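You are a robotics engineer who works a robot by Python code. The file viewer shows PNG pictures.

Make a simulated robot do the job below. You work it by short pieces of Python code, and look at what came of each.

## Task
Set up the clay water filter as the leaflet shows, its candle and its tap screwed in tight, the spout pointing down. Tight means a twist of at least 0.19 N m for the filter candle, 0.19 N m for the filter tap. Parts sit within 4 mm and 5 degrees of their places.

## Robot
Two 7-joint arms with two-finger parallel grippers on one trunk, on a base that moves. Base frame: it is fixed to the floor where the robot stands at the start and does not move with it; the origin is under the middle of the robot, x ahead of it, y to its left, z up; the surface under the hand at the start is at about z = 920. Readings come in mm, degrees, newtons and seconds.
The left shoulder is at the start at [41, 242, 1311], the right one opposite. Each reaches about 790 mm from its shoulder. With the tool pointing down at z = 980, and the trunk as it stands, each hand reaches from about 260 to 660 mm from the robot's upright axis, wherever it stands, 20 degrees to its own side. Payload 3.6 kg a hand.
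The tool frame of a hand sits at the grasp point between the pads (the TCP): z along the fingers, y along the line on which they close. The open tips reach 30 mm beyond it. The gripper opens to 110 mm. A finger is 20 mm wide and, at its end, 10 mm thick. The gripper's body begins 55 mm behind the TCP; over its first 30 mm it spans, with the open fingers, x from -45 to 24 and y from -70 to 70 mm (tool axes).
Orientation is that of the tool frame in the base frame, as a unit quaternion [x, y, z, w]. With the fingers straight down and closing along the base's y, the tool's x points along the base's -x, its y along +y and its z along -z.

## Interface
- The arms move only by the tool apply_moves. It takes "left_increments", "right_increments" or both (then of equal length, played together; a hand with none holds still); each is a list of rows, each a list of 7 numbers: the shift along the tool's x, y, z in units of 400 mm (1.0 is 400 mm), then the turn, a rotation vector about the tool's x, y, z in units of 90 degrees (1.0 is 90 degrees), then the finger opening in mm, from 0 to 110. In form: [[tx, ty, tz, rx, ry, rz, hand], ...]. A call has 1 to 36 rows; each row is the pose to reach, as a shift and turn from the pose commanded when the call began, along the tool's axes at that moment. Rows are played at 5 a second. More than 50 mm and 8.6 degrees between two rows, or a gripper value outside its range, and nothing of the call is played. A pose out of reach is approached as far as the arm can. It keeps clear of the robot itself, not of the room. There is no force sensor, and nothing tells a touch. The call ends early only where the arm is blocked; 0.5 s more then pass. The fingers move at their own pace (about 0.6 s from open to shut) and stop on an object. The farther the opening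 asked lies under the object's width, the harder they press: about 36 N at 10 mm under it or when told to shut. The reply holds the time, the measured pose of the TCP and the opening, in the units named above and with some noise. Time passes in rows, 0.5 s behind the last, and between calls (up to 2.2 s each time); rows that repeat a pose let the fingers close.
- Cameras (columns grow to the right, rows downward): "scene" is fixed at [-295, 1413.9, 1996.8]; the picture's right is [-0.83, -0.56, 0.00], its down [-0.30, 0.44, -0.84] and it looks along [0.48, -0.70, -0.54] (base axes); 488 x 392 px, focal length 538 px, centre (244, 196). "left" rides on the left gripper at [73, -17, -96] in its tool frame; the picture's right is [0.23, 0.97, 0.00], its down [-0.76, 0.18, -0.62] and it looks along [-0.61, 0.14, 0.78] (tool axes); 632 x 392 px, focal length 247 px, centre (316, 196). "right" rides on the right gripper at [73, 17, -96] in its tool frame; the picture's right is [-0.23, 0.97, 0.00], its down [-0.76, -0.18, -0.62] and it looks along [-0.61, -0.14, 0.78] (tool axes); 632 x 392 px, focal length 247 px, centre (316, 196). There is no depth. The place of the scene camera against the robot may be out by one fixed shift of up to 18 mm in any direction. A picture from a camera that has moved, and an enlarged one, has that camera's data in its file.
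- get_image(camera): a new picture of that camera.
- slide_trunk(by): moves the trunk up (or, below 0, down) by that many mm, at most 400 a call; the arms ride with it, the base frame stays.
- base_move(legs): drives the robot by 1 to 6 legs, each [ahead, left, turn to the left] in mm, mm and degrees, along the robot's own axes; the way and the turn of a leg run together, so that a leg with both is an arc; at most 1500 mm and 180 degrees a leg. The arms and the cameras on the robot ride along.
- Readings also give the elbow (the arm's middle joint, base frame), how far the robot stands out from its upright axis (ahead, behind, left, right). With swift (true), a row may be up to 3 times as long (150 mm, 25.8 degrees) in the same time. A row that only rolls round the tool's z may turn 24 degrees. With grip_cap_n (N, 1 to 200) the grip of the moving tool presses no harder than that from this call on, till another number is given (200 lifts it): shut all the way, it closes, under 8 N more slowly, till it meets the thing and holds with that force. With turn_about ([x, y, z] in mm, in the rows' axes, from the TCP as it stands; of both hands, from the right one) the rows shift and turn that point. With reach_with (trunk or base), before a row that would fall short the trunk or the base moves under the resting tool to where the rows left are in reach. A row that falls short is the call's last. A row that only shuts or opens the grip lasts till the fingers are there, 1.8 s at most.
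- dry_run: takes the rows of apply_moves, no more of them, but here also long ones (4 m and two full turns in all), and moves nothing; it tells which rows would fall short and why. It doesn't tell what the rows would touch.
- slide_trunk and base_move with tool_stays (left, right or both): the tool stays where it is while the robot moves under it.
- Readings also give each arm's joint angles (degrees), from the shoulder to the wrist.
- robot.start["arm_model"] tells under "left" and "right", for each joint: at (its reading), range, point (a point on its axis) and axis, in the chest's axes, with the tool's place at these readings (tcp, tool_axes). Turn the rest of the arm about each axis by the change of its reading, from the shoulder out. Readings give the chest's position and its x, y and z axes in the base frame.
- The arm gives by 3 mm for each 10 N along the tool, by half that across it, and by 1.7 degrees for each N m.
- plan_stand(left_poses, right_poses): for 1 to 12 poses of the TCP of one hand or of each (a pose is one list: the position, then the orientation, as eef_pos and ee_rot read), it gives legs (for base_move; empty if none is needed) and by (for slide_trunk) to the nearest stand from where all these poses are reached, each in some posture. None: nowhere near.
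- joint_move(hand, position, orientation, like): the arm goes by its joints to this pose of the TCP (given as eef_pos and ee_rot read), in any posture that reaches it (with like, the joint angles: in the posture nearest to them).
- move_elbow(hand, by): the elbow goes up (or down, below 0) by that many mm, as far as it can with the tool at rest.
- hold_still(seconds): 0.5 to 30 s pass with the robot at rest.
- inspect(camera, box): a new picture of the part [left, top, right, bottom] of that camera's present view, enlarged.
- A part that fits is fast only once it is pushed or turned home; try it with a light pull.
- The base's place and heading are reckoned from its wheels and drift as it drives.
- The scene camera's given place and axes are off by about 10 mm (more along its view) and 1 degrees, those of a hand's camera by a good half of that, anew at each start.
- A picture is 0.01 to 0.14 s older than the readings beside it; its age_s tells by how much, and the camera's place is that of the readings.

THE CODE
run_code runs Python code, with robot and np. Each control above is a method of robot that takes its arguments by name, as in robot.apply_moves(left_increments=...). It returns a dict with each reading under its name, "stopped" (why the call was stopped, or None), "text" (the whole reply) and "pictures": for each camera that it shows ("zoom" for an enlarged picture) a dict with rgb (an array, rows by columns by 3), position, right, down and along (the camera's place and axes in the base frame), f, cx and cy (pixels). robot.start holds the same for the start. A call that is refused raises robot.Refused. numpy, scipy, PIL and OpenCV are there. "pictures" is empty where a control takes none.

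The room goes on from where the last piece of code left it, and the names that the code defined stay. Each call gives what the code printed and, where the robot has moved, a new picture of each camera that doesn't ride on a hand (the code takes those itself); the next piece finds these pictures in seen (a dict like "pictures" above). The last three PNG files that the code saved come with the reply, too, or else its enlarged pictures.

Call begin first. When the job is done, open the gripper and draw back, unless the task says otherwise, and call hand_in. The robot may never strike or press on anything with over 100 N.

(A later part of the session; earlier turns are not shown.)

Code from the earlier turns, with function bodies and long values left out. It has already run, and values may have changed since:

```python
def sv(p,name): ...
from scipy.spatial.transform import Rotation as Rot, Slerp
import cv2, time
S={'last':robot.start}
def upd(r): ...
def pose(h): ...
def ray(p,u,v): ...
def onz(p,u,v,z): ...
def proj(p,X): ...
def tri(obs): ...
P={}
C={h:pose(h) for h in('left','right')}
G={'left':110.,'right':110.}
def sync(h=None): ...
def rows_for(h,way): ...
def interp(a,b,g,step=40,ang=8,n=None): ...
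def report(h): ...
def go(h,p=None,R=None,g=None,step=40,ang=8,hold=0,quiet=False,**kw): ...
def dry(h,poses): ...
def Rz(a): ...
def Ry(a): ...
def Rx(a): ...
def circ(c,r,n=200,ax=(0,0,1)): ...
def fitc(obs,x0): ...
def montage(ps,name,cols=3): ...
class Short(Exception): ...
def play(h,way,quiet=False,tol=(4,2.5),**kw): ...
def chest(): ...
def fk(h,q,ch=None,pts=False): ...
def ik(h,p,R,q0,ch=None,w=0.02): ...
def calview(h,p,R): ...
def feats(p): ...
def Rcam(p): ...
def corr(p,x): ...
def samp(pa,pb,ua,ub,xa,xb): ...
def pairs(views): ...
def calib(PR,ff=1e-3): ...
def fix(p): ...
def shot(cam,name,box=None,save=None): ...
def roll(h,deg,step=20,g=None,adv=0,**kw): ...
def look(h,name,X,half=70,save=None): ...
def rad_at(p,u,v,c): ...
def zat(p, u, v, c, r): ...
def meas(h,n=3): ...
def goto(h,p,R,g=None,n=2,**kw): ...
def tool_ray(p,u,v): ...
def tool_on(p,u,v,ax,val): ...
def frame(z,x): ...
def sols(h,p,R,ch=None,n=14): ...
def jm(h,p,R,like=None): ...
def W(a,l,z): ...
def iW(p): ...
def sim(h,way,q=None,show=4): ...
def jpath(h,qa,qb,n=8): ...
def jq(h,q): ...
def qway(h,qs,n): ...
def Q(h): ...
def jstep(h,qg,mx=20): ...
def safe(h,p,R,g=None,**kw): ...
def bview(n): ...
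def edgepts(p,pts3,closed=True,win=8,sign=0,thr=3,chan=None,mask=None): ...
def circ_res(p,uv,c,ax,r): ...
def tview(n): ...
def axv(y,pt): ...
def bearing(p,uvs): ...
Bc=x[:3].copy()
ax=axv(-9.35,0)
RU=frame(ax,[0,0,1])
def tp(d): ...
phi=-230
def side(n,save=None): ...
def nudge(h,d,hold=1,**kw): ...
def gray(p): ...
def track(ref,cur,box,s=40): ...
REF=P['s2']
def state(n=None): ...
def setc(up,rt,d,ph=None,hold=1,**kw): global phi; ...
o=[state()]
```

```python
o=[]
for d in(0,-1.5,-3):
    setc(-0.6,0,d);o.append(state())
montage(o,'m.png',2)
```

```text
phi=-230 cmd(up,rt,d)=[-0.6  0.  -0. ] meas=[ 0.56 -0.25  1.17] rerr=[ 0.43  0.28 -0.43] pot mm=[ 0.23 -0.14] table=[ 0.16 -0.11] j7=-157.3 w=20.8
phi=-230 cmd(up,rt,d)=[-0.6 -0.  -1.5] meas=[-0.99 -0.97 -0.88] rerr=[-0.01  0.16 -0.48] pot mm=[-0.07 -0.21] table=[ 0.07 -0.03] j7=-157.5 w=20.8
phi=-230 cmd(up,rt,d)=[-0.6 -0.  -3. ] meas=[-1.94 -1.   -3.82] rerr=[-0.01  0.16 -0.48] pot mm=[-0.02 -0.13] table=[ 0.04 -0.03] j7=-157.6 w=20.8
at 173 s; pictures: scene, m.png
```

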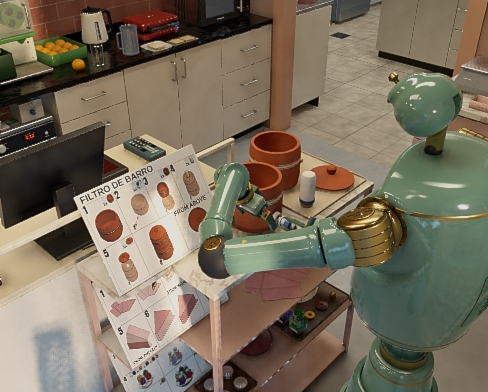

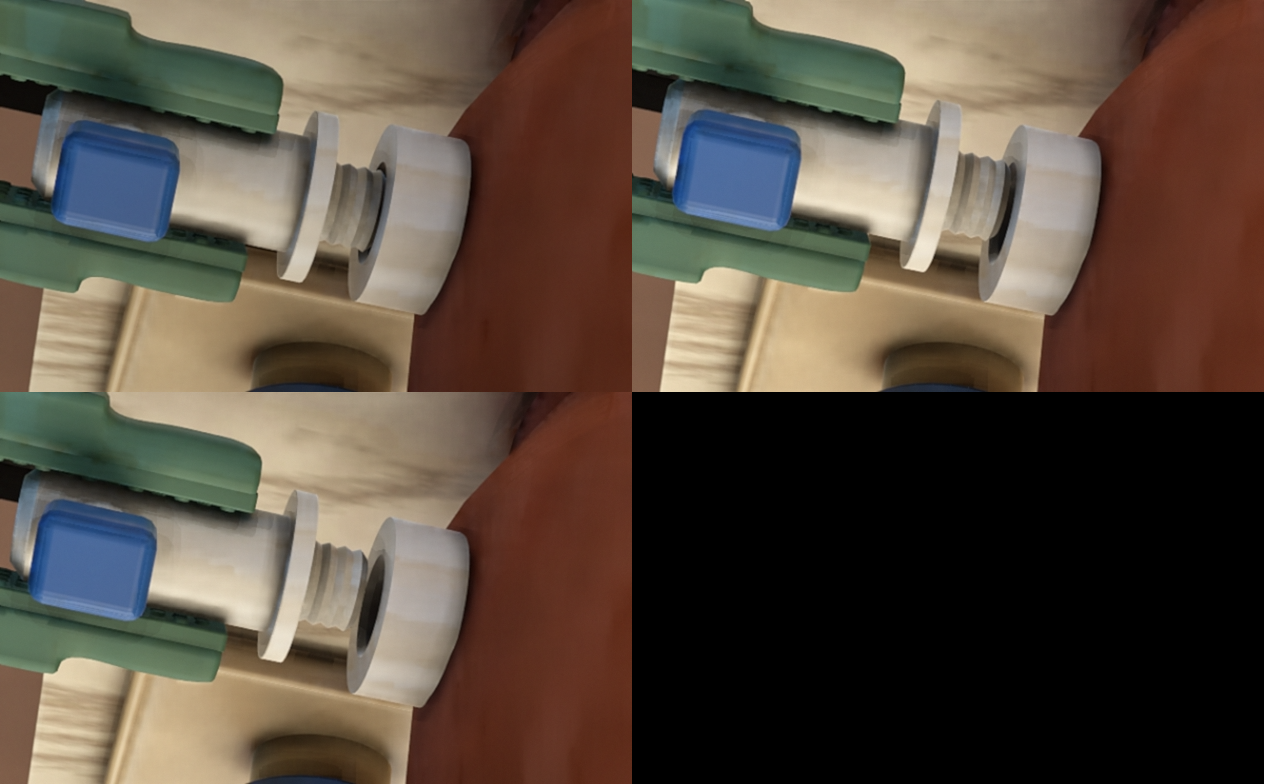

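```python
o=[]
for d in(0,2,3.5,5):
    setc(-0.9,-0.2,d);o.append(state())
montage(o,'m.png',2)
```

```text
phi=-230 cmd(up,rt,d)=[-0.9 -0.2 -0. ] meas=[-0.59 -1.6  -0.17] rerr=[-0.01  0.16 -0.48] pot mm=[-0.06 -0.18] table=[ 0.05 -0.01] j7=-157.6 w=20.8
phi=-230 cmd(up,rt,d)=[-0.9 -0.2  2. ] meas=[0.11 0.15 2.15] rerr=[ 0.14  0.23 -0.48] pot mm=[ 0.4  -0.51] table=[ 0.16 -0.14] j7=-157.5 w=20.8
phi=-230 cmd(up,rt,d)=[-0.9 -0.2  3.5] meas=[0.11 0.08 2.24] rerr=[ 0.14  0.23 -0.48] pot mm=[ 0.75 -0.7 ] table=[ 0.48 -0.22] j7=-157.5 w=20.8
phi=-230 cmd(up,rt,d)=[-0.9 -0.2  5. ] meas=[0.11 0.03 2.23] rerr=[ 0.28  0.31 -0.33] pot mm=[ 1.11 -0.88] table=[ 0.65 -0.33] j7=-157.5 w=20.8
at 179 s; pictures: scene, m.png
```

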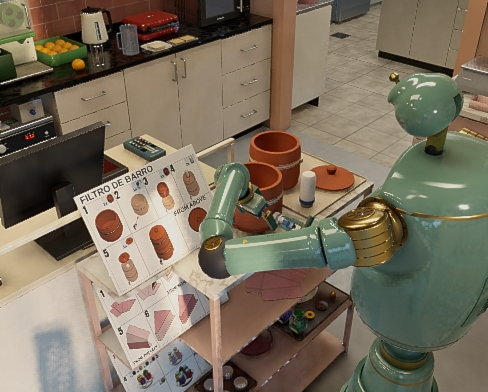

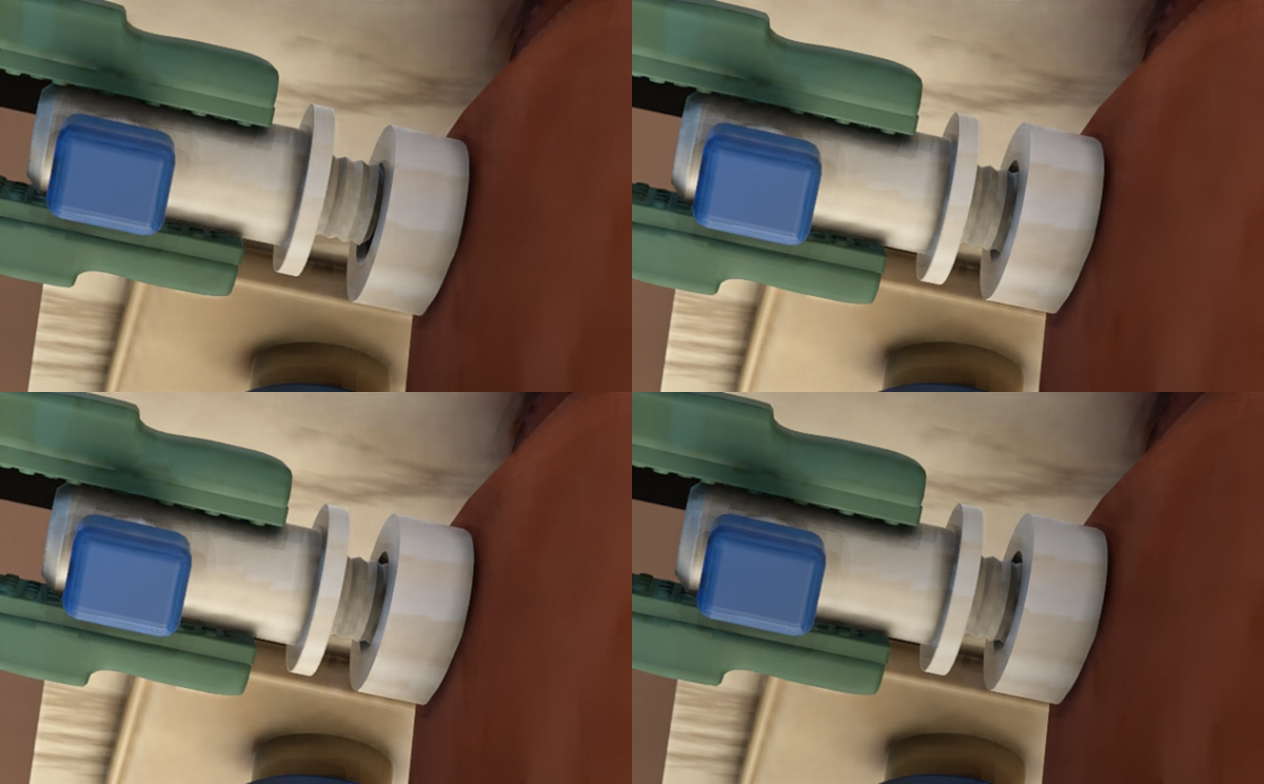

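```python
def rel(): return RU.inv().apply(pose('right')[0]-tp(0))
def turn(deg,up,rt,d,step=9):
    global phi
    p0,R0=C['right'];p1=tp(0)+RU.apply([up,rt,d]);n=max(1,int(np.ceil(abs(deg)/step)))
    w=[(p0+(p1-p0)*k/n,RU*Rz(phi+deg*k/n),G['right']) for k in range(1,n+1)]
    phi+=deg
    play('right',w,quiet=True,tol=(8,8))
o=[]
for i in range(4):
    turn(40,-0.3,0,rel()[2]+2.2);o.append(state())
montage(o,'m.png',2)
```

```text
phi=-190 cmd(up,rt,d)=[-0.3  -0.    4.43] meas=[0.21 0.13 2.55] rerr=[ 0.51 -0.05 -0.17] pot mm=[ 1.13 -0.86] table=[ 0.72 -0.33] j7=-117.5 w=20.8
phi=-150 cmd(up,rt,d)=[-0.3  -0.    4.74] meas=[ 0.01 -1.28  3.43] rerr=[ 0.34 -0.47 -0.29] pot mm=[ 1.08 -0.85] table=[ 0.74 -0.29] j7=-77.5 w=20.8
phi=-110 cmd(up,rt,d)=[-0.3  -0.    5.63] meas=[-0.09 -1.23  3.74] rerr=[ 0.11 -0.6  -0.4 ] pot mm=[ 1.3  -0.89] table=[ 0.64 -0.31] j7=-37.9 w=20.8
phi=-70 cmd(up,rt,d)=[-0.3   0.    5.94] meas=[-0.09 -0.2   1.79] rerr=[-0.28 -0.56 -0.28] pot mm=[ 1.18 -0.77] table=[ 0.7  -0.29] j7=2.1 w=20.8
at 188 s; pictures: scene, m.png
```

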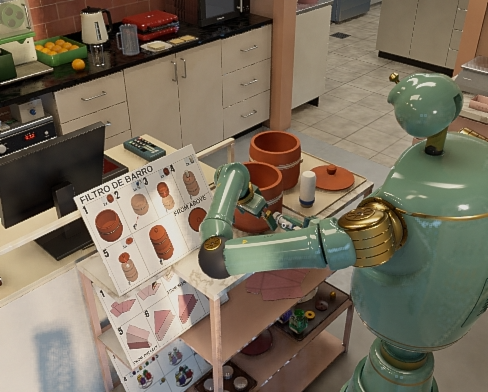

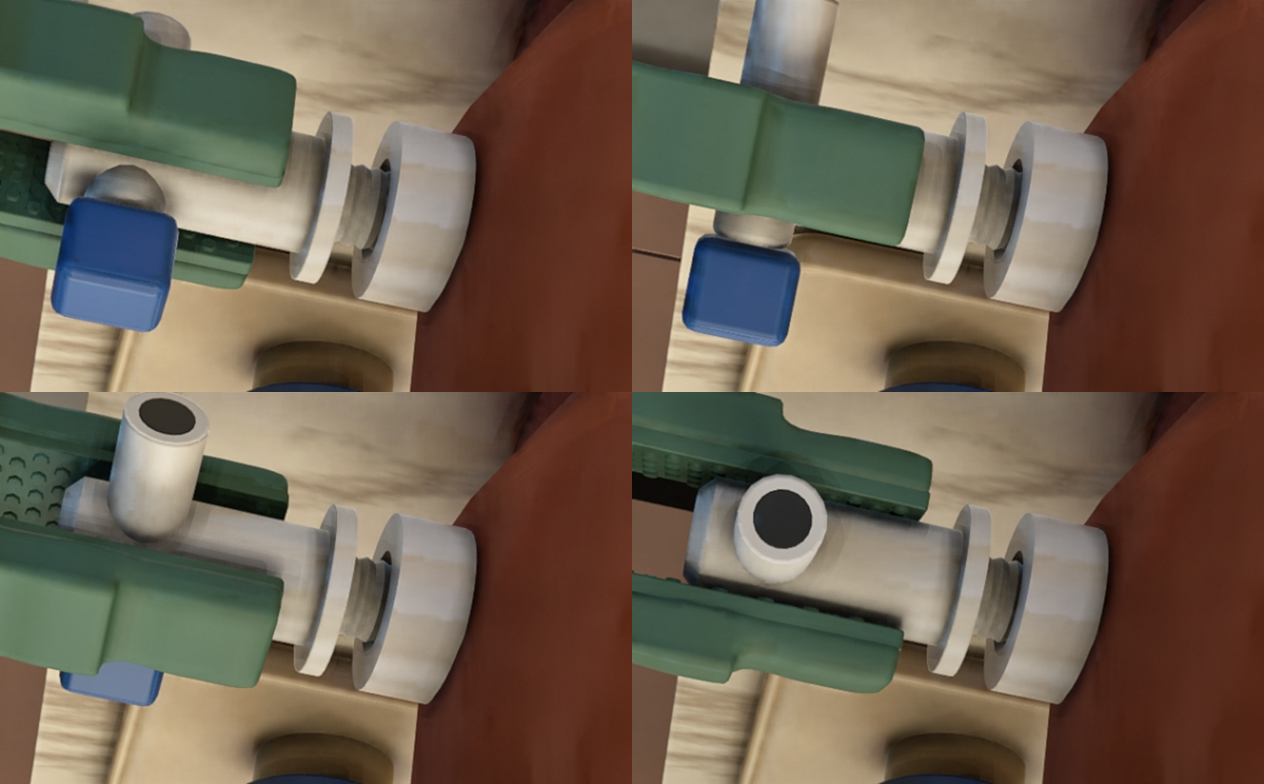

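```python
REF2=o[-1]
def gap(p):
    a,v=track(REF2,p,(322,104,362,165),60);b,v2=track(REF2,p,(402,112,480,200))
    return (a-b)/5.3,round(v,2)
print([gap(p) for p in o])
tot=160
def dpred(t): return 2.4+4*t/360
o=[]
for i in range(2):
    tot+=80;turn(80,-0.2,-0.2,dpred(tot)+1.0);o.append(state());print(gap(o[-1]))
montage(o,'m.png',2)
```

```text
[(array([-0.97, -0.2 ], dtype=float32), 0.98), (array([-0.66, -0.1 ], dtype=float32), 0.97), (array([-0.3 , -0.11], dtype=float32), 0.98), (array([-0., -0.], dtype=float32), 1.0)]
phi=10 cmd(up,rt,d)=[-0.2  -0.2   6.07] meas=[-0.89 -0.37  4.09] rerr=[-0.5   0.07 -0.31] pot mm=[ 0.78 -0.61] table=[ 0.35 -0.14] j7=82.1 w=20.8
(array([0.66, 0.23], dtype=float32), 0.97)
phi=90 cmd(up,rt,d)=[-0.2  -0.2   6.96] meas=[-0.09 -1.26  4.55] rerr=[0.11 0.41 0.01] pot mm=[ 0.95 -0.64] table=[ 0.44 -0.17] j7=162.4 w=20.8
(array([1.33, 0.19], dtype=float32), 0.99)
at 195 s; pictures: scene, m.png
```

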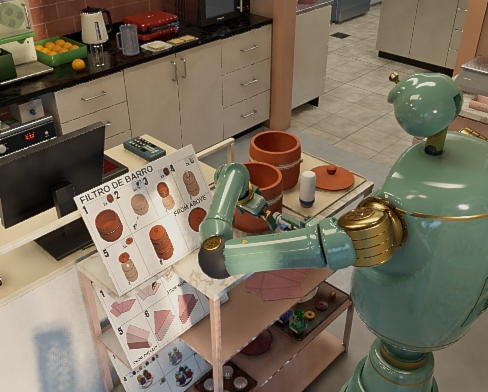

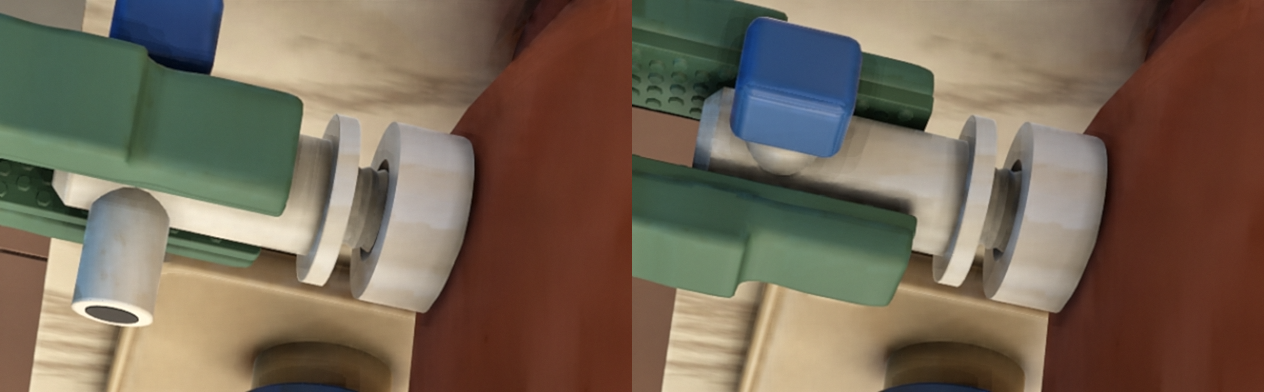

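```python
def dpred(t): return 2.4+3*t/360
setc(-0.2,-0.2,dpred(tot)-2.5);p=state();print(gap(p))
setc(-0.2,-0.2,dpred(tot));
def release():
    go('right',g=40,quiet=True,tol=(8,8))
    setc(0,0,dpred(tot)-52,step=20)
release()
a=state();print(gap(a))
def rollto(ph):
    global phi
    roll('right',ph-phi,step=20);phi=ph
rollto(-90)
b=state();print(gap(b))
c=look('right','s3',Bc-ax*35,80)
montage([p,a,b,c],'m.png',2)
```

```text
phi=90 cmd(up,rt,d)=[-0.2  -0.2   2.57] meas=[ 0.01 -1.16  4.57] rerr=[ 0.13  0.41 -0.22] pot mm=[-0.03 -0.39] table=[-0.15  0.1 ] j7=162.3 w=20.8
(array([1.29, 0.12], dtype=float32), 0.99)
phi=90 cmd(up,rt,d)=[  0.     0.   -46.93] meas=[ -0.99   0.39 -46.71] rerr=[ 0.07  0.23 -0.17] pot mm=[ 0.39 -0.51] table=[ 0.05 -0.03] j7=159.3 w=39.8
(array([1.32, 0.19], dtype=float32), 0.97)
right t=202.0 pos=[310.  215.1 974.6] err=[ 0.9   0.98 -1.29] rerr=[-0.26  0.31 -0.23] w=39.8 q=[1.9, 12.8, -55.0, 101.5, 78.5, 66.2, -18.9]
phi=-90 cmd(up,rt,d)=[  0.     0.   -46.93] meas=[ -1.19  -0.85 -46.26] rerr=[ 0.27 -0.34 -0.19] pot mm=[ 0.38 -0.5 ] table=[ 0.03 -0.02] j7=-18.6 w=39.8
(array([1.32, 0.12], dtype=float32), 0.97)
at 203 s; pictures: scene, s3.png, m.png
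```

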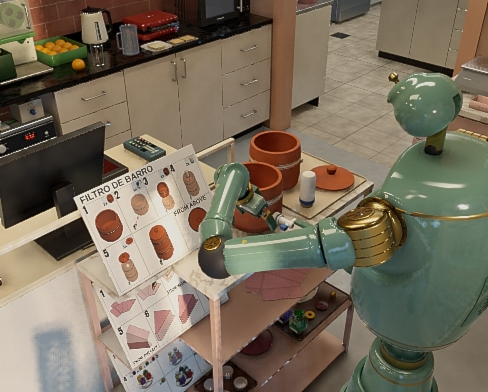

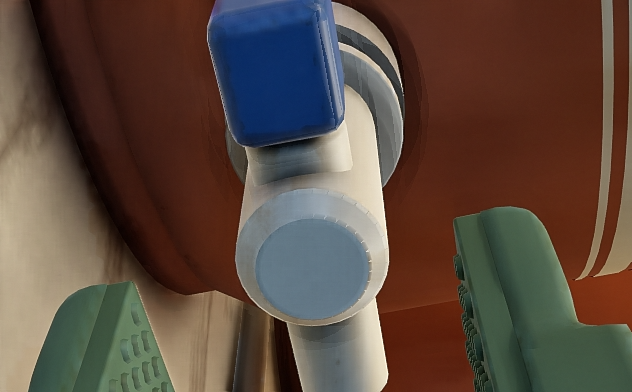

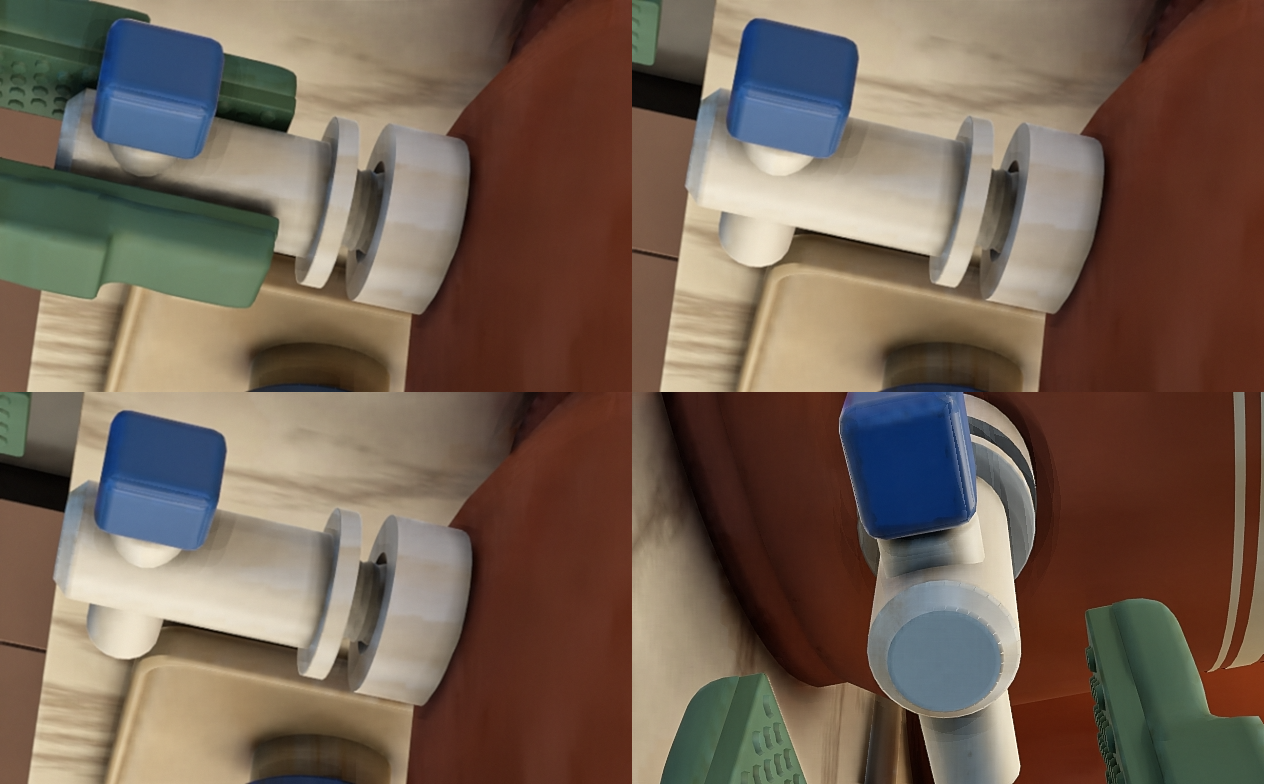

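```python
def regrip(cap=30):
    setc(-0.3,0,dpred(tot)-8,step=20,hold=0);setc(-0.3,0,dpred(tot),step=4)
    go('right',g=26,quiet=True,tol=(8,8));go('right',g=0,quiet=True,tol=(8,8),grip_cap_n=cap)
def stroke(deg):
    global tot
    tot+=deg;turn(deg,-0.3,0,dpred(tot)+0.3);p=state();print('   tot',tot,'gap',gap(p));return p
o=[]
regrip();o.append(state());stroke(90);o.append(stroke(90))
release();rollto(-90);regrip();o.append(state());stroke(90);o.append(stroke(90))
montage(o,'m.png',2)
```

```text
phi=-90 cmd(up,rt,d)=[-0.3   0.    5.07] meas=[-0.09 -0.75  3.92] rerr=[ 0.18 -0.23  0.04] pot mm=[ 0.39 -0.39] table=[0.02 0.03] j7=-17.0 w=21.0
phi=0 cmd(up,rt,d)=[-0.3  -0.    6.12] meas=[ 0.91 -0.6   6.08] rerr=[-0.43  0.26 -0.18] pot mm=[ 0.33 -0.44] table=[0.04 0.05] j7=73.2 w=21.0
   tot 410 gap (array([2.09, 0.41], dtype=float32), 0.97)
phi=90 cmd(up,rt,d)=[-0.3  -0.    6.87] meas=[-0.39 -1.88  5.87] rerr=[ 0.19  0.52 -0.16] pot mm=[ 0.68 -0.66] table=[ 0.38 -0.07] j7=162.9 w=21.0
   tot 500 gap (array([2.75, 0.36], dtype=float32), 0.95)
right t=218.5 pos=[310.2 214.8 975.5] err=[-0.38  0.92 -0.39] rerr=[-0.29 -0.03 -0.34] w=40.0 q=[-3.2, 8.7, -48.1, 101.3, 75.9, 57.5, -16.2]
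phi=-90 cmd(up,rt,d)=[-0.3   0.    6.57] meas=[ 0.91 -0.81  6.75] rerr=[-0.06 -0.34 -0.05] pot mm=[ 0.56 -0.54] table=[ 0.24 -0.05] j7=-15.3 w=20.9
phi=0 cmd(up,rt,d)=[-0.3  -0.    7.62] meas=[ 0.11 -1.42  7.36] rerr=[-0.51  0.09 -0.11] pot mm=[ 0.81 -0.58] table=[ 0.37 -0.16] j7=73.7 w=20.9
   tot 590 gap (array([3.51, 0.63], dtype=float32), 0.91)
phi=90 cmd(up,rt,d)=[-0.3   0.    8.37] meas=[-1.19 -1.75  6.9 ] rerr=[ 0.19  0.57 -0.16] pot mm=[ 0.81 -0.56] table=[ 0.35 -0.15] j7=163.2 w=20.9
   tot 680 gap (array([11.67,  1.43]), 0.87)
at 230 s; pictures: scene, m.png
```

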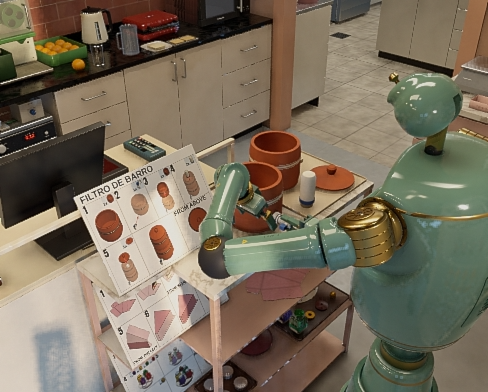

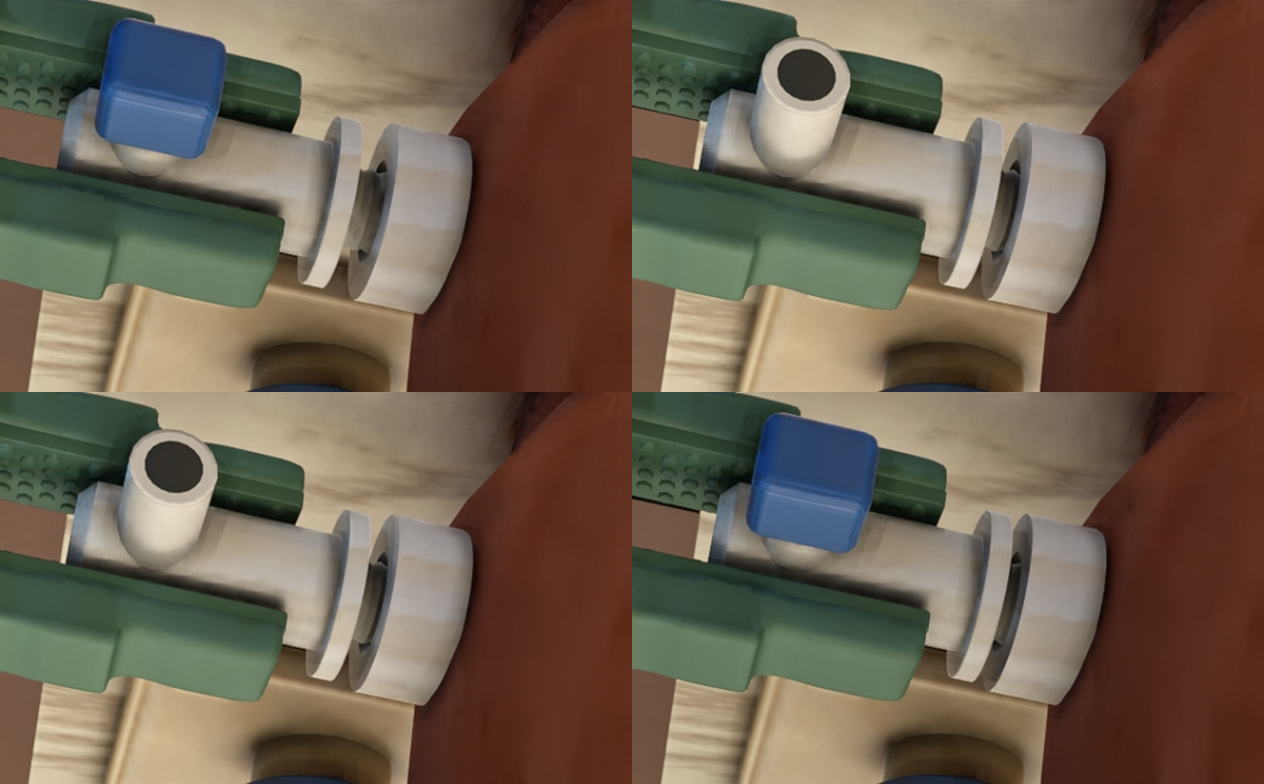

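```python
def gapz(n,save=None):
    pf=P['cur'];o_,d_=ray(pf,385,205);u,v=proj(P['g1'],o_+d_*250)
    return shot('left',n,box=[u-28,v-19,u+28,v+19],save=save)
o=[]
release();upd(robot.move_elbow(hand='right',by=20));print(Q('right'));rollto(-90);regrip();state();stroke(90);o.append(gapz('z1',False));stroke(90);o.append(gapz('z2',False))
montage(o,'m.png',2)
```

```text
[ 17.1  19.7 -73.6 101.   82.3  87.  158.5]
right t=235.4 pos=[312.3 214.  973.4] err=[ 0.24  0.37 -2.49] rerr=[-0.28  0.08 -0.46] w=39.8 q=[10.2, 17.1, -65.0, 101.2, 80.9, 77.7, -20.6]
phi=-90 cmd(up,rt,d)=[-0.3   0.    8.07] meas=[ 0.51 -1.17  7.71] rerr=[-0.08 -0.57 -0.28] pot mm=[ 0.56 -0.52] table=[0.21 0.  ] j7=-17.8 w=20.7
phi=0 cmd(up,rt,d)=[-0.3  -0.    9.12] meas=[ 0.31 -0.73  8.74] rerr=[-0.59  0.11  0.13] pot mm=[ 0.92 -0.7 ] table=[ 0.37 -0.13] j7=72.7 w=20.7
   tot 770 gap (array([11.61,  4.45]), 0.83)
phi=90 cmd(up,rt,d)=[-0.3  -0.    9.87] meas=[-0.29 -0.61  9.22] rerr=[ 0.13  0.63 -0.22] pot mm=[ 1.01 -0.68] table=[ 0.61 -0.21] j7=162.4 w=20.7
   tot 860 gap (array([5.39, 1.09], dtype=float32), 0.81)
at 247 s; pictures: scene, m.png
```

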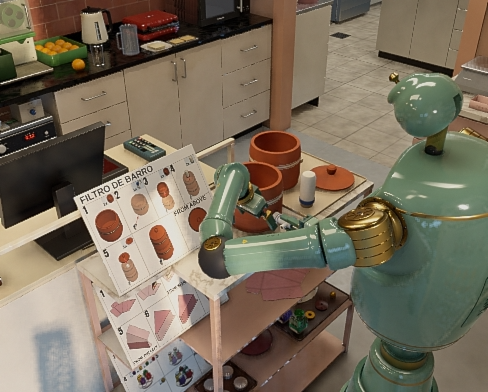

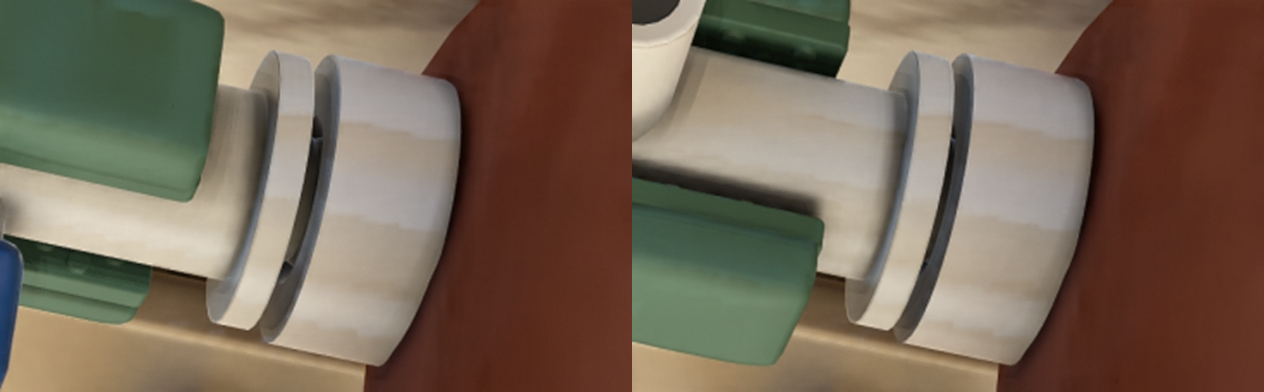

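```python
o=[]
release();rollto(-90);regrip();stroke(90);o.append(gapz('z1',False))
release();rollto(-180);regrip(36);stroke(90);o.append(gapz('z2',False))
LOG=[]
def fine(deg,step=5):
    global tot
    tot+=deg;turn(deg,-0.3,0,dpred(tot)+0.2,step=step)
    m=meas('right',3);e=np.degrees((C['right'][1].inv()*m[1]).as_rotvec())
    pr=shot('right',f'fr{tot}',save=False);p=side('cur',False)
    pot,v1=track(REF,p,(425,130,500,335));tab,v2=track(REF,p,(330,20,470,105))
    qf=fk('right',Q('right'))[1];e2=np.degrees((C['right'][1].inv()*qf).as_rotvec())
    LOG.append((phi,e,pr,p));print(phi,'rerr',e,'fk',e2,'rel',rel(),'pot-table',(pot-tab)/5.3,'w',S['last']['right_grip_width'],Q('right')[4:])
for i in range(4): fine(10)
o.append(gapz('z3',False))
montage(o,'m.png',2)
```

```text
right t=250.9 pos=[313.8 214.1 975.7] err=[ 0.26  0.71 -0.19] rerr=[-0.46  0.04 -0.52] w=39.7 q=[4.6, 13.9, -57.5, 100.9, 79.2, 69.2, -19.2]
phi=0 cmd(up,rt,d)=[-0.3   0.   10.62] meas=[ 0.31 -0.72 11.12] rerr=[-0.59  0.11 -0.36] pot mm=[ 0.62 -0.53] table=[ 1.39 -0.06] j7=73.0 w=21.0
   tot 950 gap (array([ 0.66, -7.14], dtype=float32), 0.82)
right t=262.2 pos=[313.7 214.6 974.3] err=[-0.58  1.33 -1.59] rerr=[-0.15  0.09 -0.39] w=39.8 q=[-3.6, 7.6, -46.7, 100.8, 75.8, 55.9, -105.9]
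phi=-90 cmd(up,rt,d)=[-0.3   0.   11.37] meas=[ 0.41 -2.13 11.09] rerr=[-0.22 -0.41  0.13] pot mm=[ 0.63 -0.54] table=[0.99 0.11] j7=-15.5 w=20.8
   tot 1040 gap (array([-0.09, -8.93], dtype=float32), 0.8)
-80 rerr [-0.33 -0.47 -0.13] fk [-0.3  -0.54 -0.2 ] rel [ 0.61 -2.15 11.19] pot-table [-0.84 -0.94] w 20.8 [83.  59.5 -6. ]
-70 rerr [-0.29 -0.44 -0.2 ] fk [-0.42 -0.43 -0.12] rel [ 0.81 -2.07 11.31] pot-table [-1.4  -0.74] w 20.8 [83.  59.9  4.1]
-60 rerr [-0.49 -0.36 -0.57] fk [-0.39 -0.36 -0.65] rel [-0.09 -2.1  12.11] pot-table [-1.64 -0.97] w 20.8 [83.4 60.1 13.4]
-50 rerr [-0.52 -0.21 -0.67] fk [-0.55 -0.18 -0.7 ] rel [ 0.01 -1.92 12.24] pot-table [-1.82 -0.76] w 20.8 [83.4 60.4 23.5]
at 279 s; pictures: scene, m.png
```

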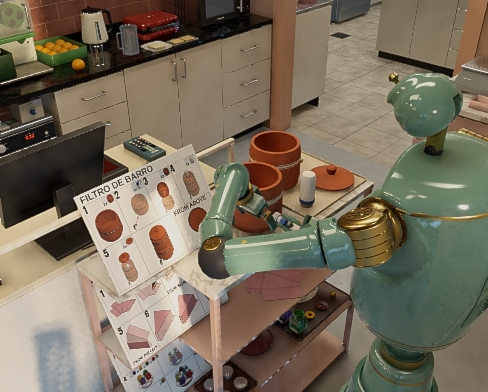

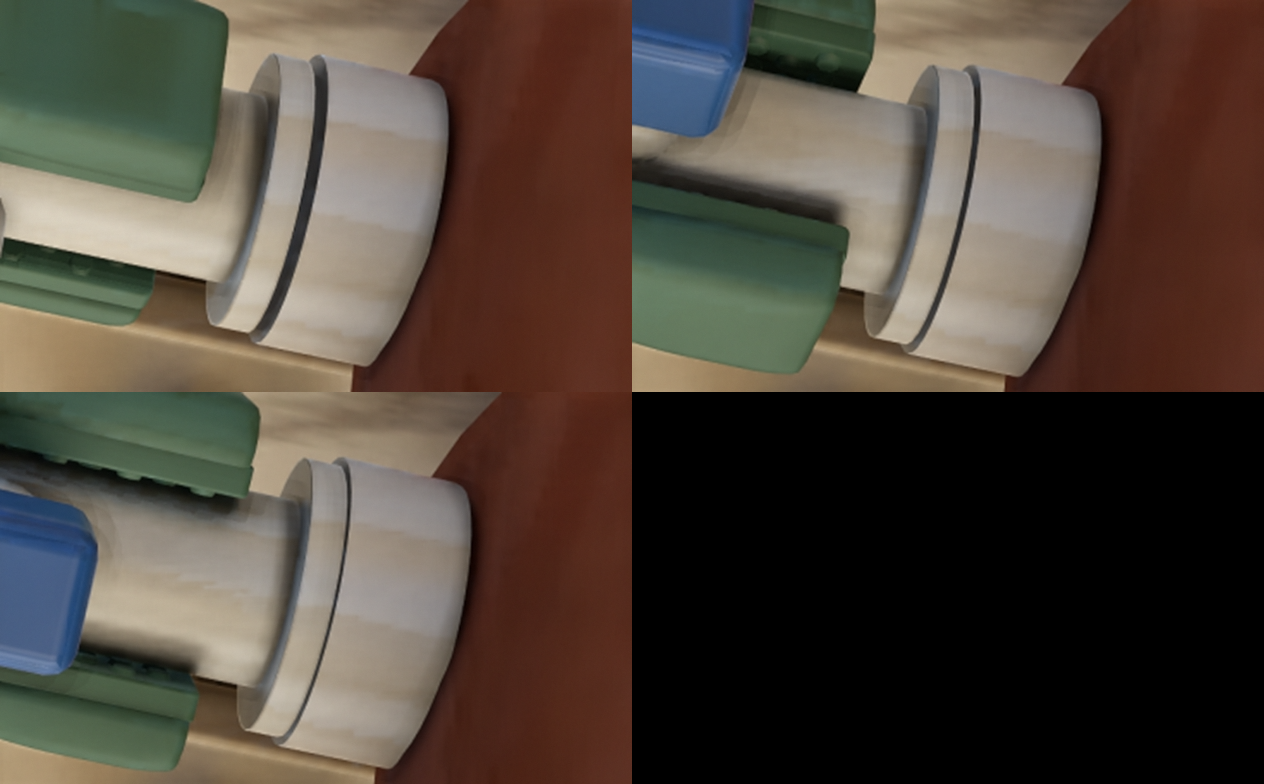

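```python
def crop(p,b,k=3): return {'rgb':cv2.resize(np.asarray(p['rgb']).astype(np.uint8)[b[1]:b[3],b[0]:b[2]],None,fx=k,fy=k,interpolation=cv2.INTER_CUBIC)}
montage([crop(l[2],(240,80,400,280)) for l in LOG],'m.png',4)
g=shot('left','g4')
for b in[(420,100,500,135),(335,185,400,215),(330,20,470,80),(470,190,520,250)]: print(b,track(P['g1'],g,b,10))
```

```text
(420, 100, 500, 135) (array([ 0.31, -0.23], dtype=float32), 0.994834303855896)
(335, 185, 400, 215) (array([ 0.27, -0.  ], dtype=float32), 0.9882093071937561)
(330, 20, 470, 80) (array([0.17, 0.17], dtype=float32), 0.9975290298461914)
(470, 190, 520, 250) (array([ 0.47, -0.24], dtype=float32), 0.9820926189422607)
at 279 s; pictures: m.png, g4.png
```

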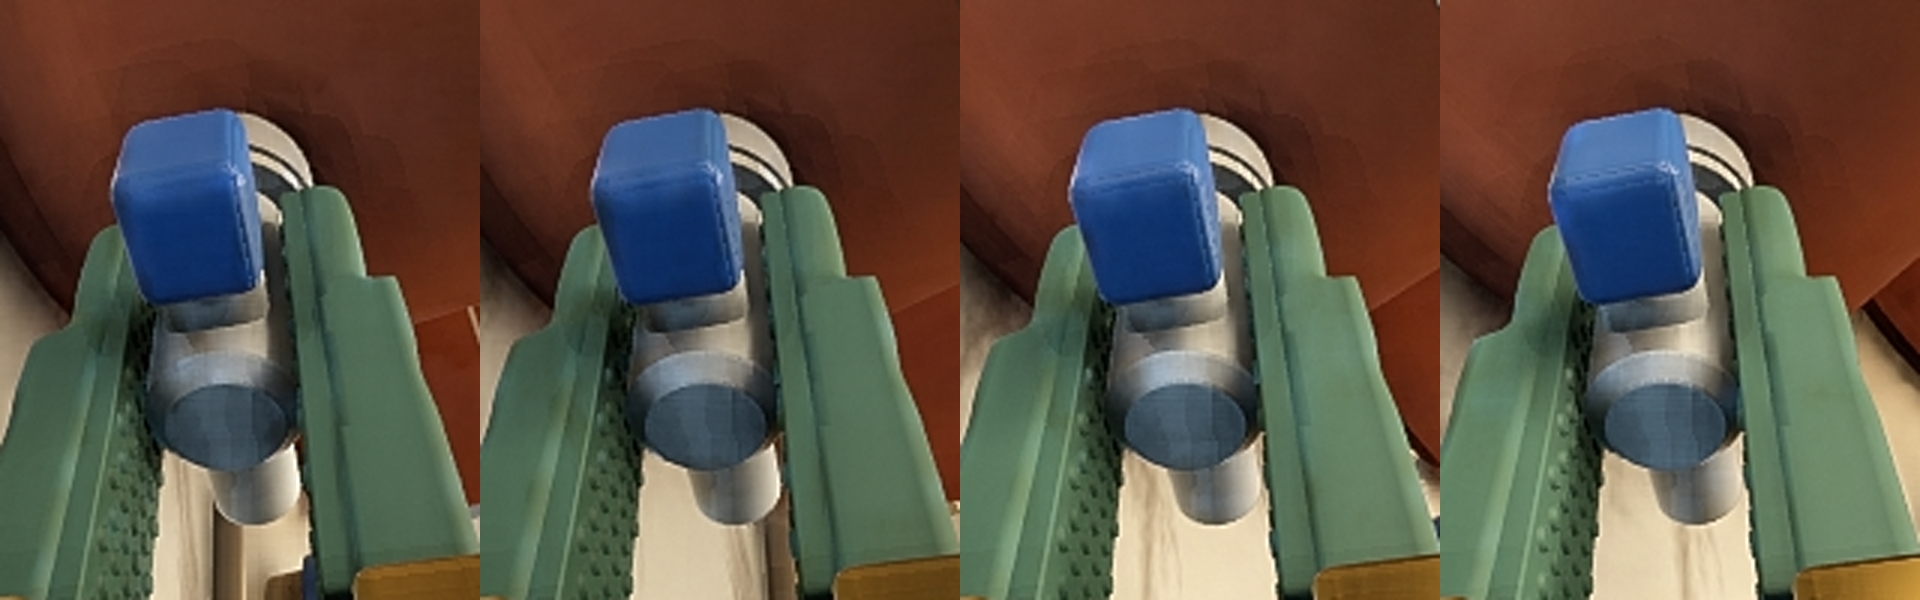

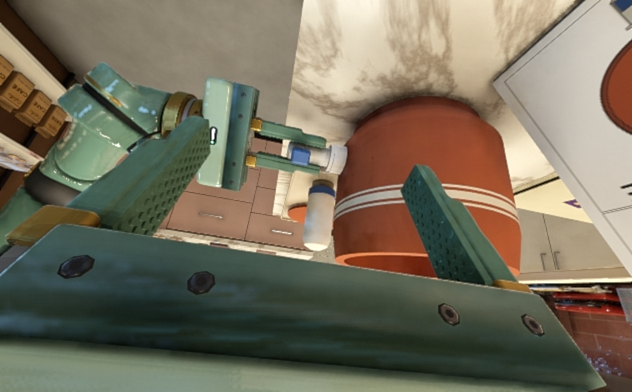

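```python
HB=[250,100,380,200]
HREF=shot('right','href',box=HB,save=False)
def fine(deg,step=5):
    global tot
    tot+=deg;turn(deg,-0.3,0,dpred(tot)+0.2,step=step)
    m=meas('right',3);e=np.degrees((C['right'][1].inv()*m[1]).as_rotvec())
    pr=shot('right',f'fr{tot}',save=False);hz=shot('right','hz',box=HB,save=False);g=shot('left','g4',save=False)
    sl,v=track(HREF,hz,(120,70,350,230),40)
    pot=[track(P['g1'],g,b,10)[0] for b in[(420,100,500,135),(470,190,520,250),(330,20,470,80)]]
    qf=fk('right',Q('right'))[1];e2=np.degrees((C['right'][1].inv()*qf).as_rotvec())
    LOG.append((phi,e,pr,hz));print(phi,'rerr',e,'fk',e2[2].round(2),'rel',rel(),'slip px',sl,'pot',pot[0]-pot[2],pot[1]-pot[2],'w',S['last']['right_grip_width'],Q('right')[4:])
for d in(10,10,10,5,5): fine(d)
montage([HREF,LOG[-1][3],gapz('z3',False)],'m.png',2)
```

```text
-40 rerr [-0.43 -0.28 -0.49] fk -0.47 rel [ 0.41 -1.35 11.22] slip px [-40.     0.47] pot [0.41 0.14] [ 0.72 -0.04] w 20.6 [83.6 60.8 33.6]
-30 rerr [-0.47 -0.13 -1.2 ] fk -1.33 rel [ 0.11 -1.15 11.26] slip px [-40.     3.15] pot [ 0.27 -0.34] [ 0.54 -0.  ] w 20.7 [83.6 61.1 42.8]
-20 rerr [-0.09 -0.27 -2.87] fk -2.86 rel [ 0.21 -0.98 11.49] slip px [-40.    36.77] pot [ 0.22 -0.33] [ 0.44 -0.02] w 23.9 [84.8 62.2 50.8]
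-15 rerr [-0.12  0.   -3.17] fk -3.12 rel [-0.39 -0.42 11.78] slip px [-40  40] pot [ 0.22 -0.35] [ 0.4  -0.02] w 26.5 [84.5 62.2 56.1]
-10 rerr [-0.39 -0.13 -3.81] fk -3.79 rel [-0.59 -0.22 12.42] slip px [-40  40] pot [-0.14 -0.05] [-0.91 -0.02] w 28.5 [84.7 62.4 60. ]
at 290 s; pictures: scene, m.png
```

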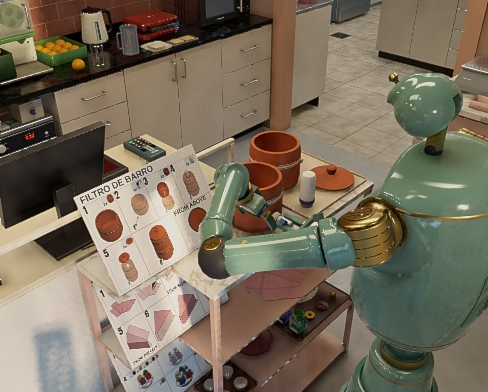

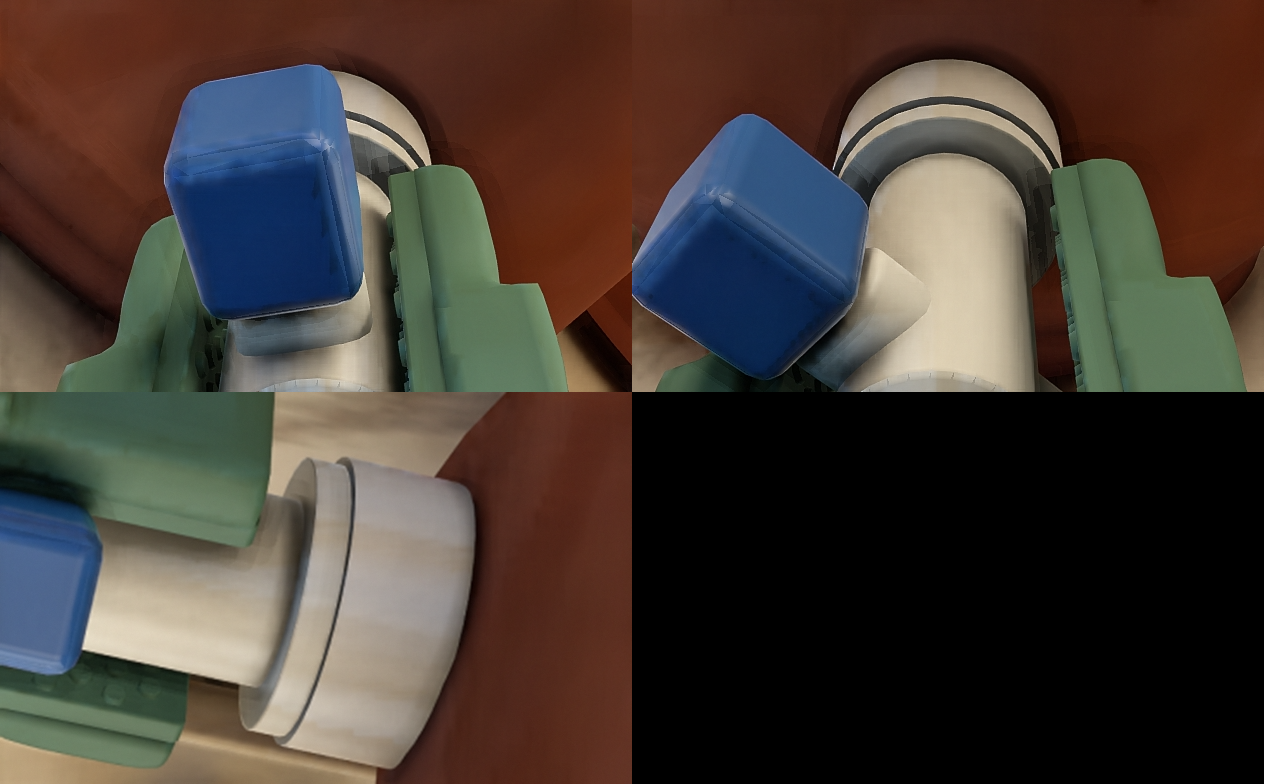

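```python
turn(-8,-0.3,0,dpred(1080),step=3)
go('right',g=48,quiet=True,tol=(8,8))
turn(-32,-0.3,0,dpred(1080),step=6);tot=1080
m=meas('right');print(phi,np.degrees((C['right'][1].inv()*m[1]).as_rotvec()))
hz=shot('right','hz',box=HB,save=False)
print(track(HREF,hz,(175,80,340,230),80))
g=shot('left','g4',save=False)
print([track(P['g1'],g,b,10)[0] for b in[(420,100,500,135),(470,190,520,250),(330,20,470,80)]])
montage([HREF,hz]+[l[3] for l in LOG[4:8]],'m.png',3)
look('right','s3',Bc-ax*25,110)
```

```text
-50 [-0.23 -0.39 -0.15]
(array([ -1.05, -25.19], dtype=float32), 0.9694307446479797)
[array([ 0.41, -0.3 ], dtype=float32), array([ 0.42, -0.13], dtype=float32), array([ 0.01, -0.01], dtype=float32)]
at 295 s; pictures: scene, m.png, s3.png
```

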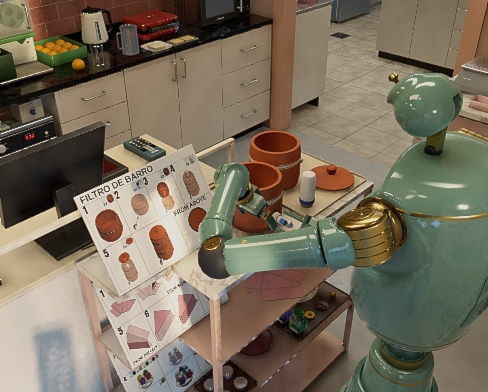

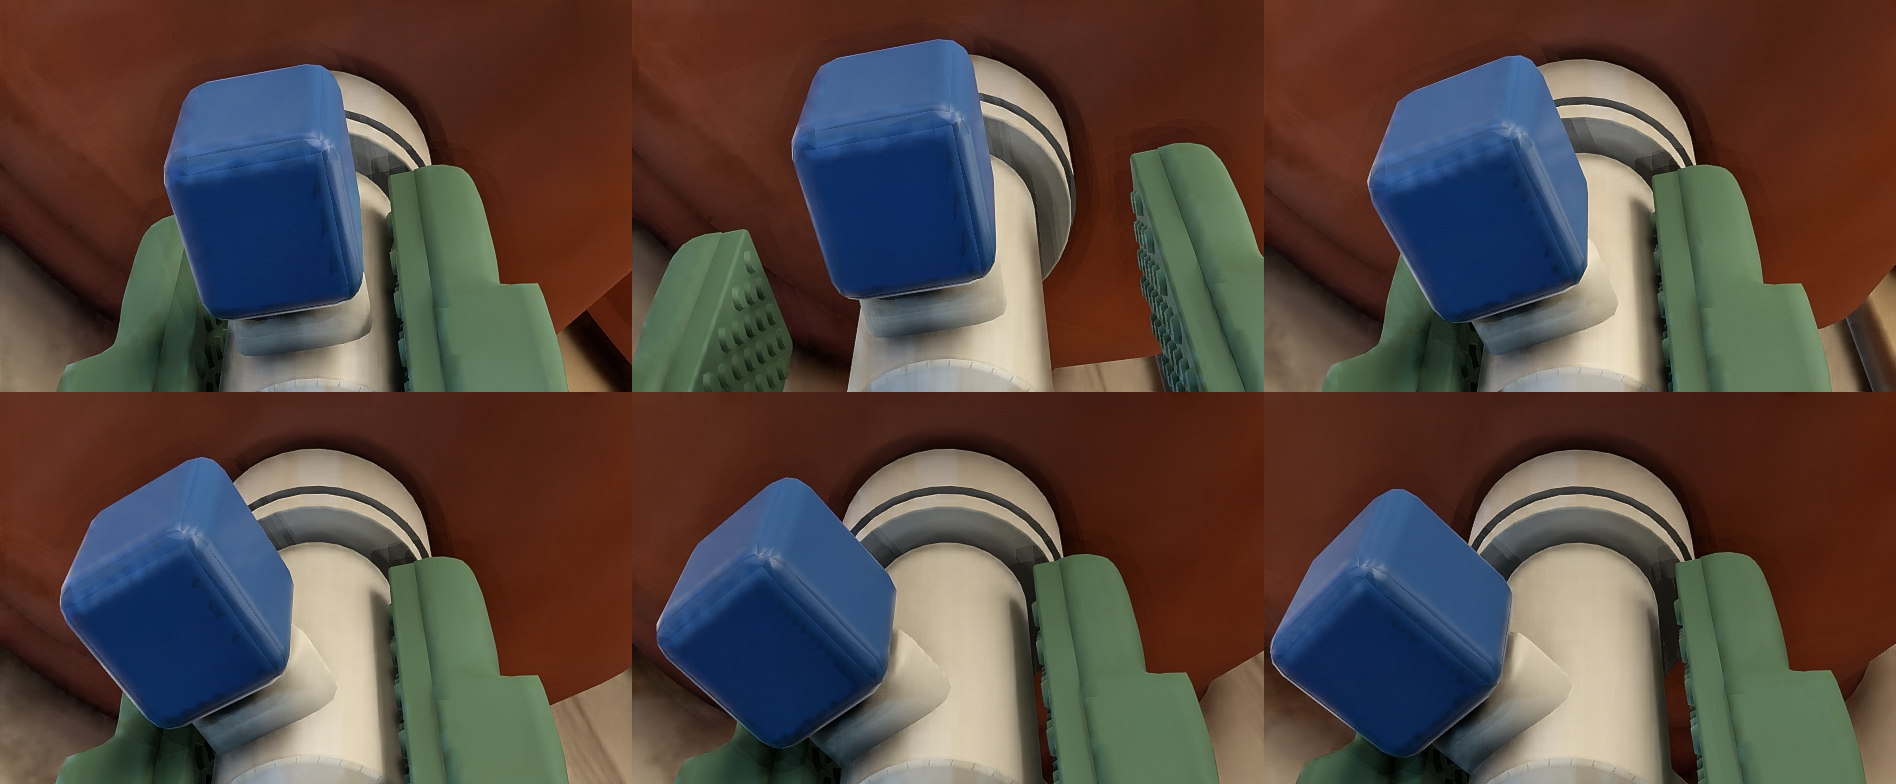

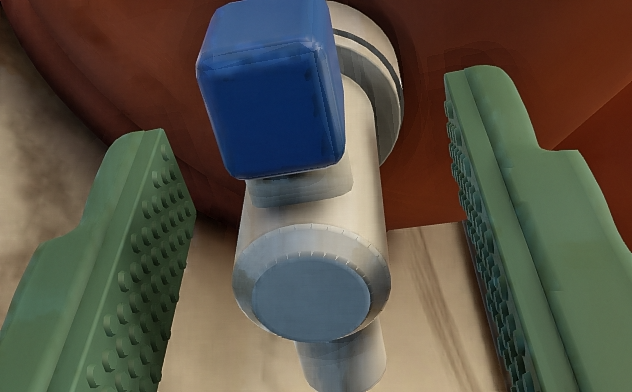

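```python
setc(-0.3,0,dpred(1080))
go('right',g=26,quiet=True,tol=(8,8));go('right',g=0,quiet=True,tol=(8,8),grip_cap_n=36)
def hang(p):
    im=np.asarray(p['rgb']).astype(int);m=(im[...,2]>im[...,0]+25)&(im[...,2]>im[...,1]+10)
    n,lab,st,c=cv2.connectedComponentsWithStats(m.astype(np.uint8));k=1+st[1:,4].argmax();return c[k]
print('ref',hang(HREF),[hang(l[3]) for l in LOG[4:]])
def fine(deg,step=5):
    global tot
    tot+=deg;turn(deg,-0.3,0,dpred(tot)+0.2,step=step)
    m=meas('right',2);e=np.degrees((C['right'][1].inv()*m[1]).as_rotvec())
    hz=shot('right','hz',box=HB,save=False)
    qf=fk('right',Q('right'))[1];e2=np.degrees((C['right'][1].inv()*qf).as_rotvec())
    LOG.append((phi,e,None,hz));print(phi,'rerr',e,'fk',e2[2].round(2),'rel',rel(),'handle',hang(hz),'w',S['last']['right_grip_width'],Q('right')[4:])
    return e[2],hang(hz)[0]
fine(0)
for d in(-2,-3,-5): fine(d)
montage([l[3] for l in LOG[-4:]],'m.png',2)
```

```text
ref [266.9  191.47] [array([218.94, 189.39]), array([181.33, 202.03]), array([148.63, 222.15]), array([131.81, 232.65]), array([120.85, 247.96])]
-50 rerr [-0.31 -0.42 -0.22] fk -0.25 rel [-0.79 -1.38 12.64] handle [258.51 173.7 ] w 20.9 [83.7 60.4 23.8]
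-52 rerr [-0.32 -0.69  0.38] fk 0.51 rel [-0.79 -1.38 12.64] handle [264.12 173.28] w 20.9 [83.7 60.5 22.2]
-55 rerr [-0.33 -0.54  0.3 ] fk 0.27 rel [-0.89 -1.16 12.57] handle [277.36 168.61] w 21.1 [83.5 60.2 19.4]
-60 rerr [-0.45 -0.69  0.32] fk 0.37 rel [-0.79 -1.16 12.57] handle [298.69 166.69] w 20.8 [83.3 60.  14.5]
at 302 s; pictures: scene, m.png
```

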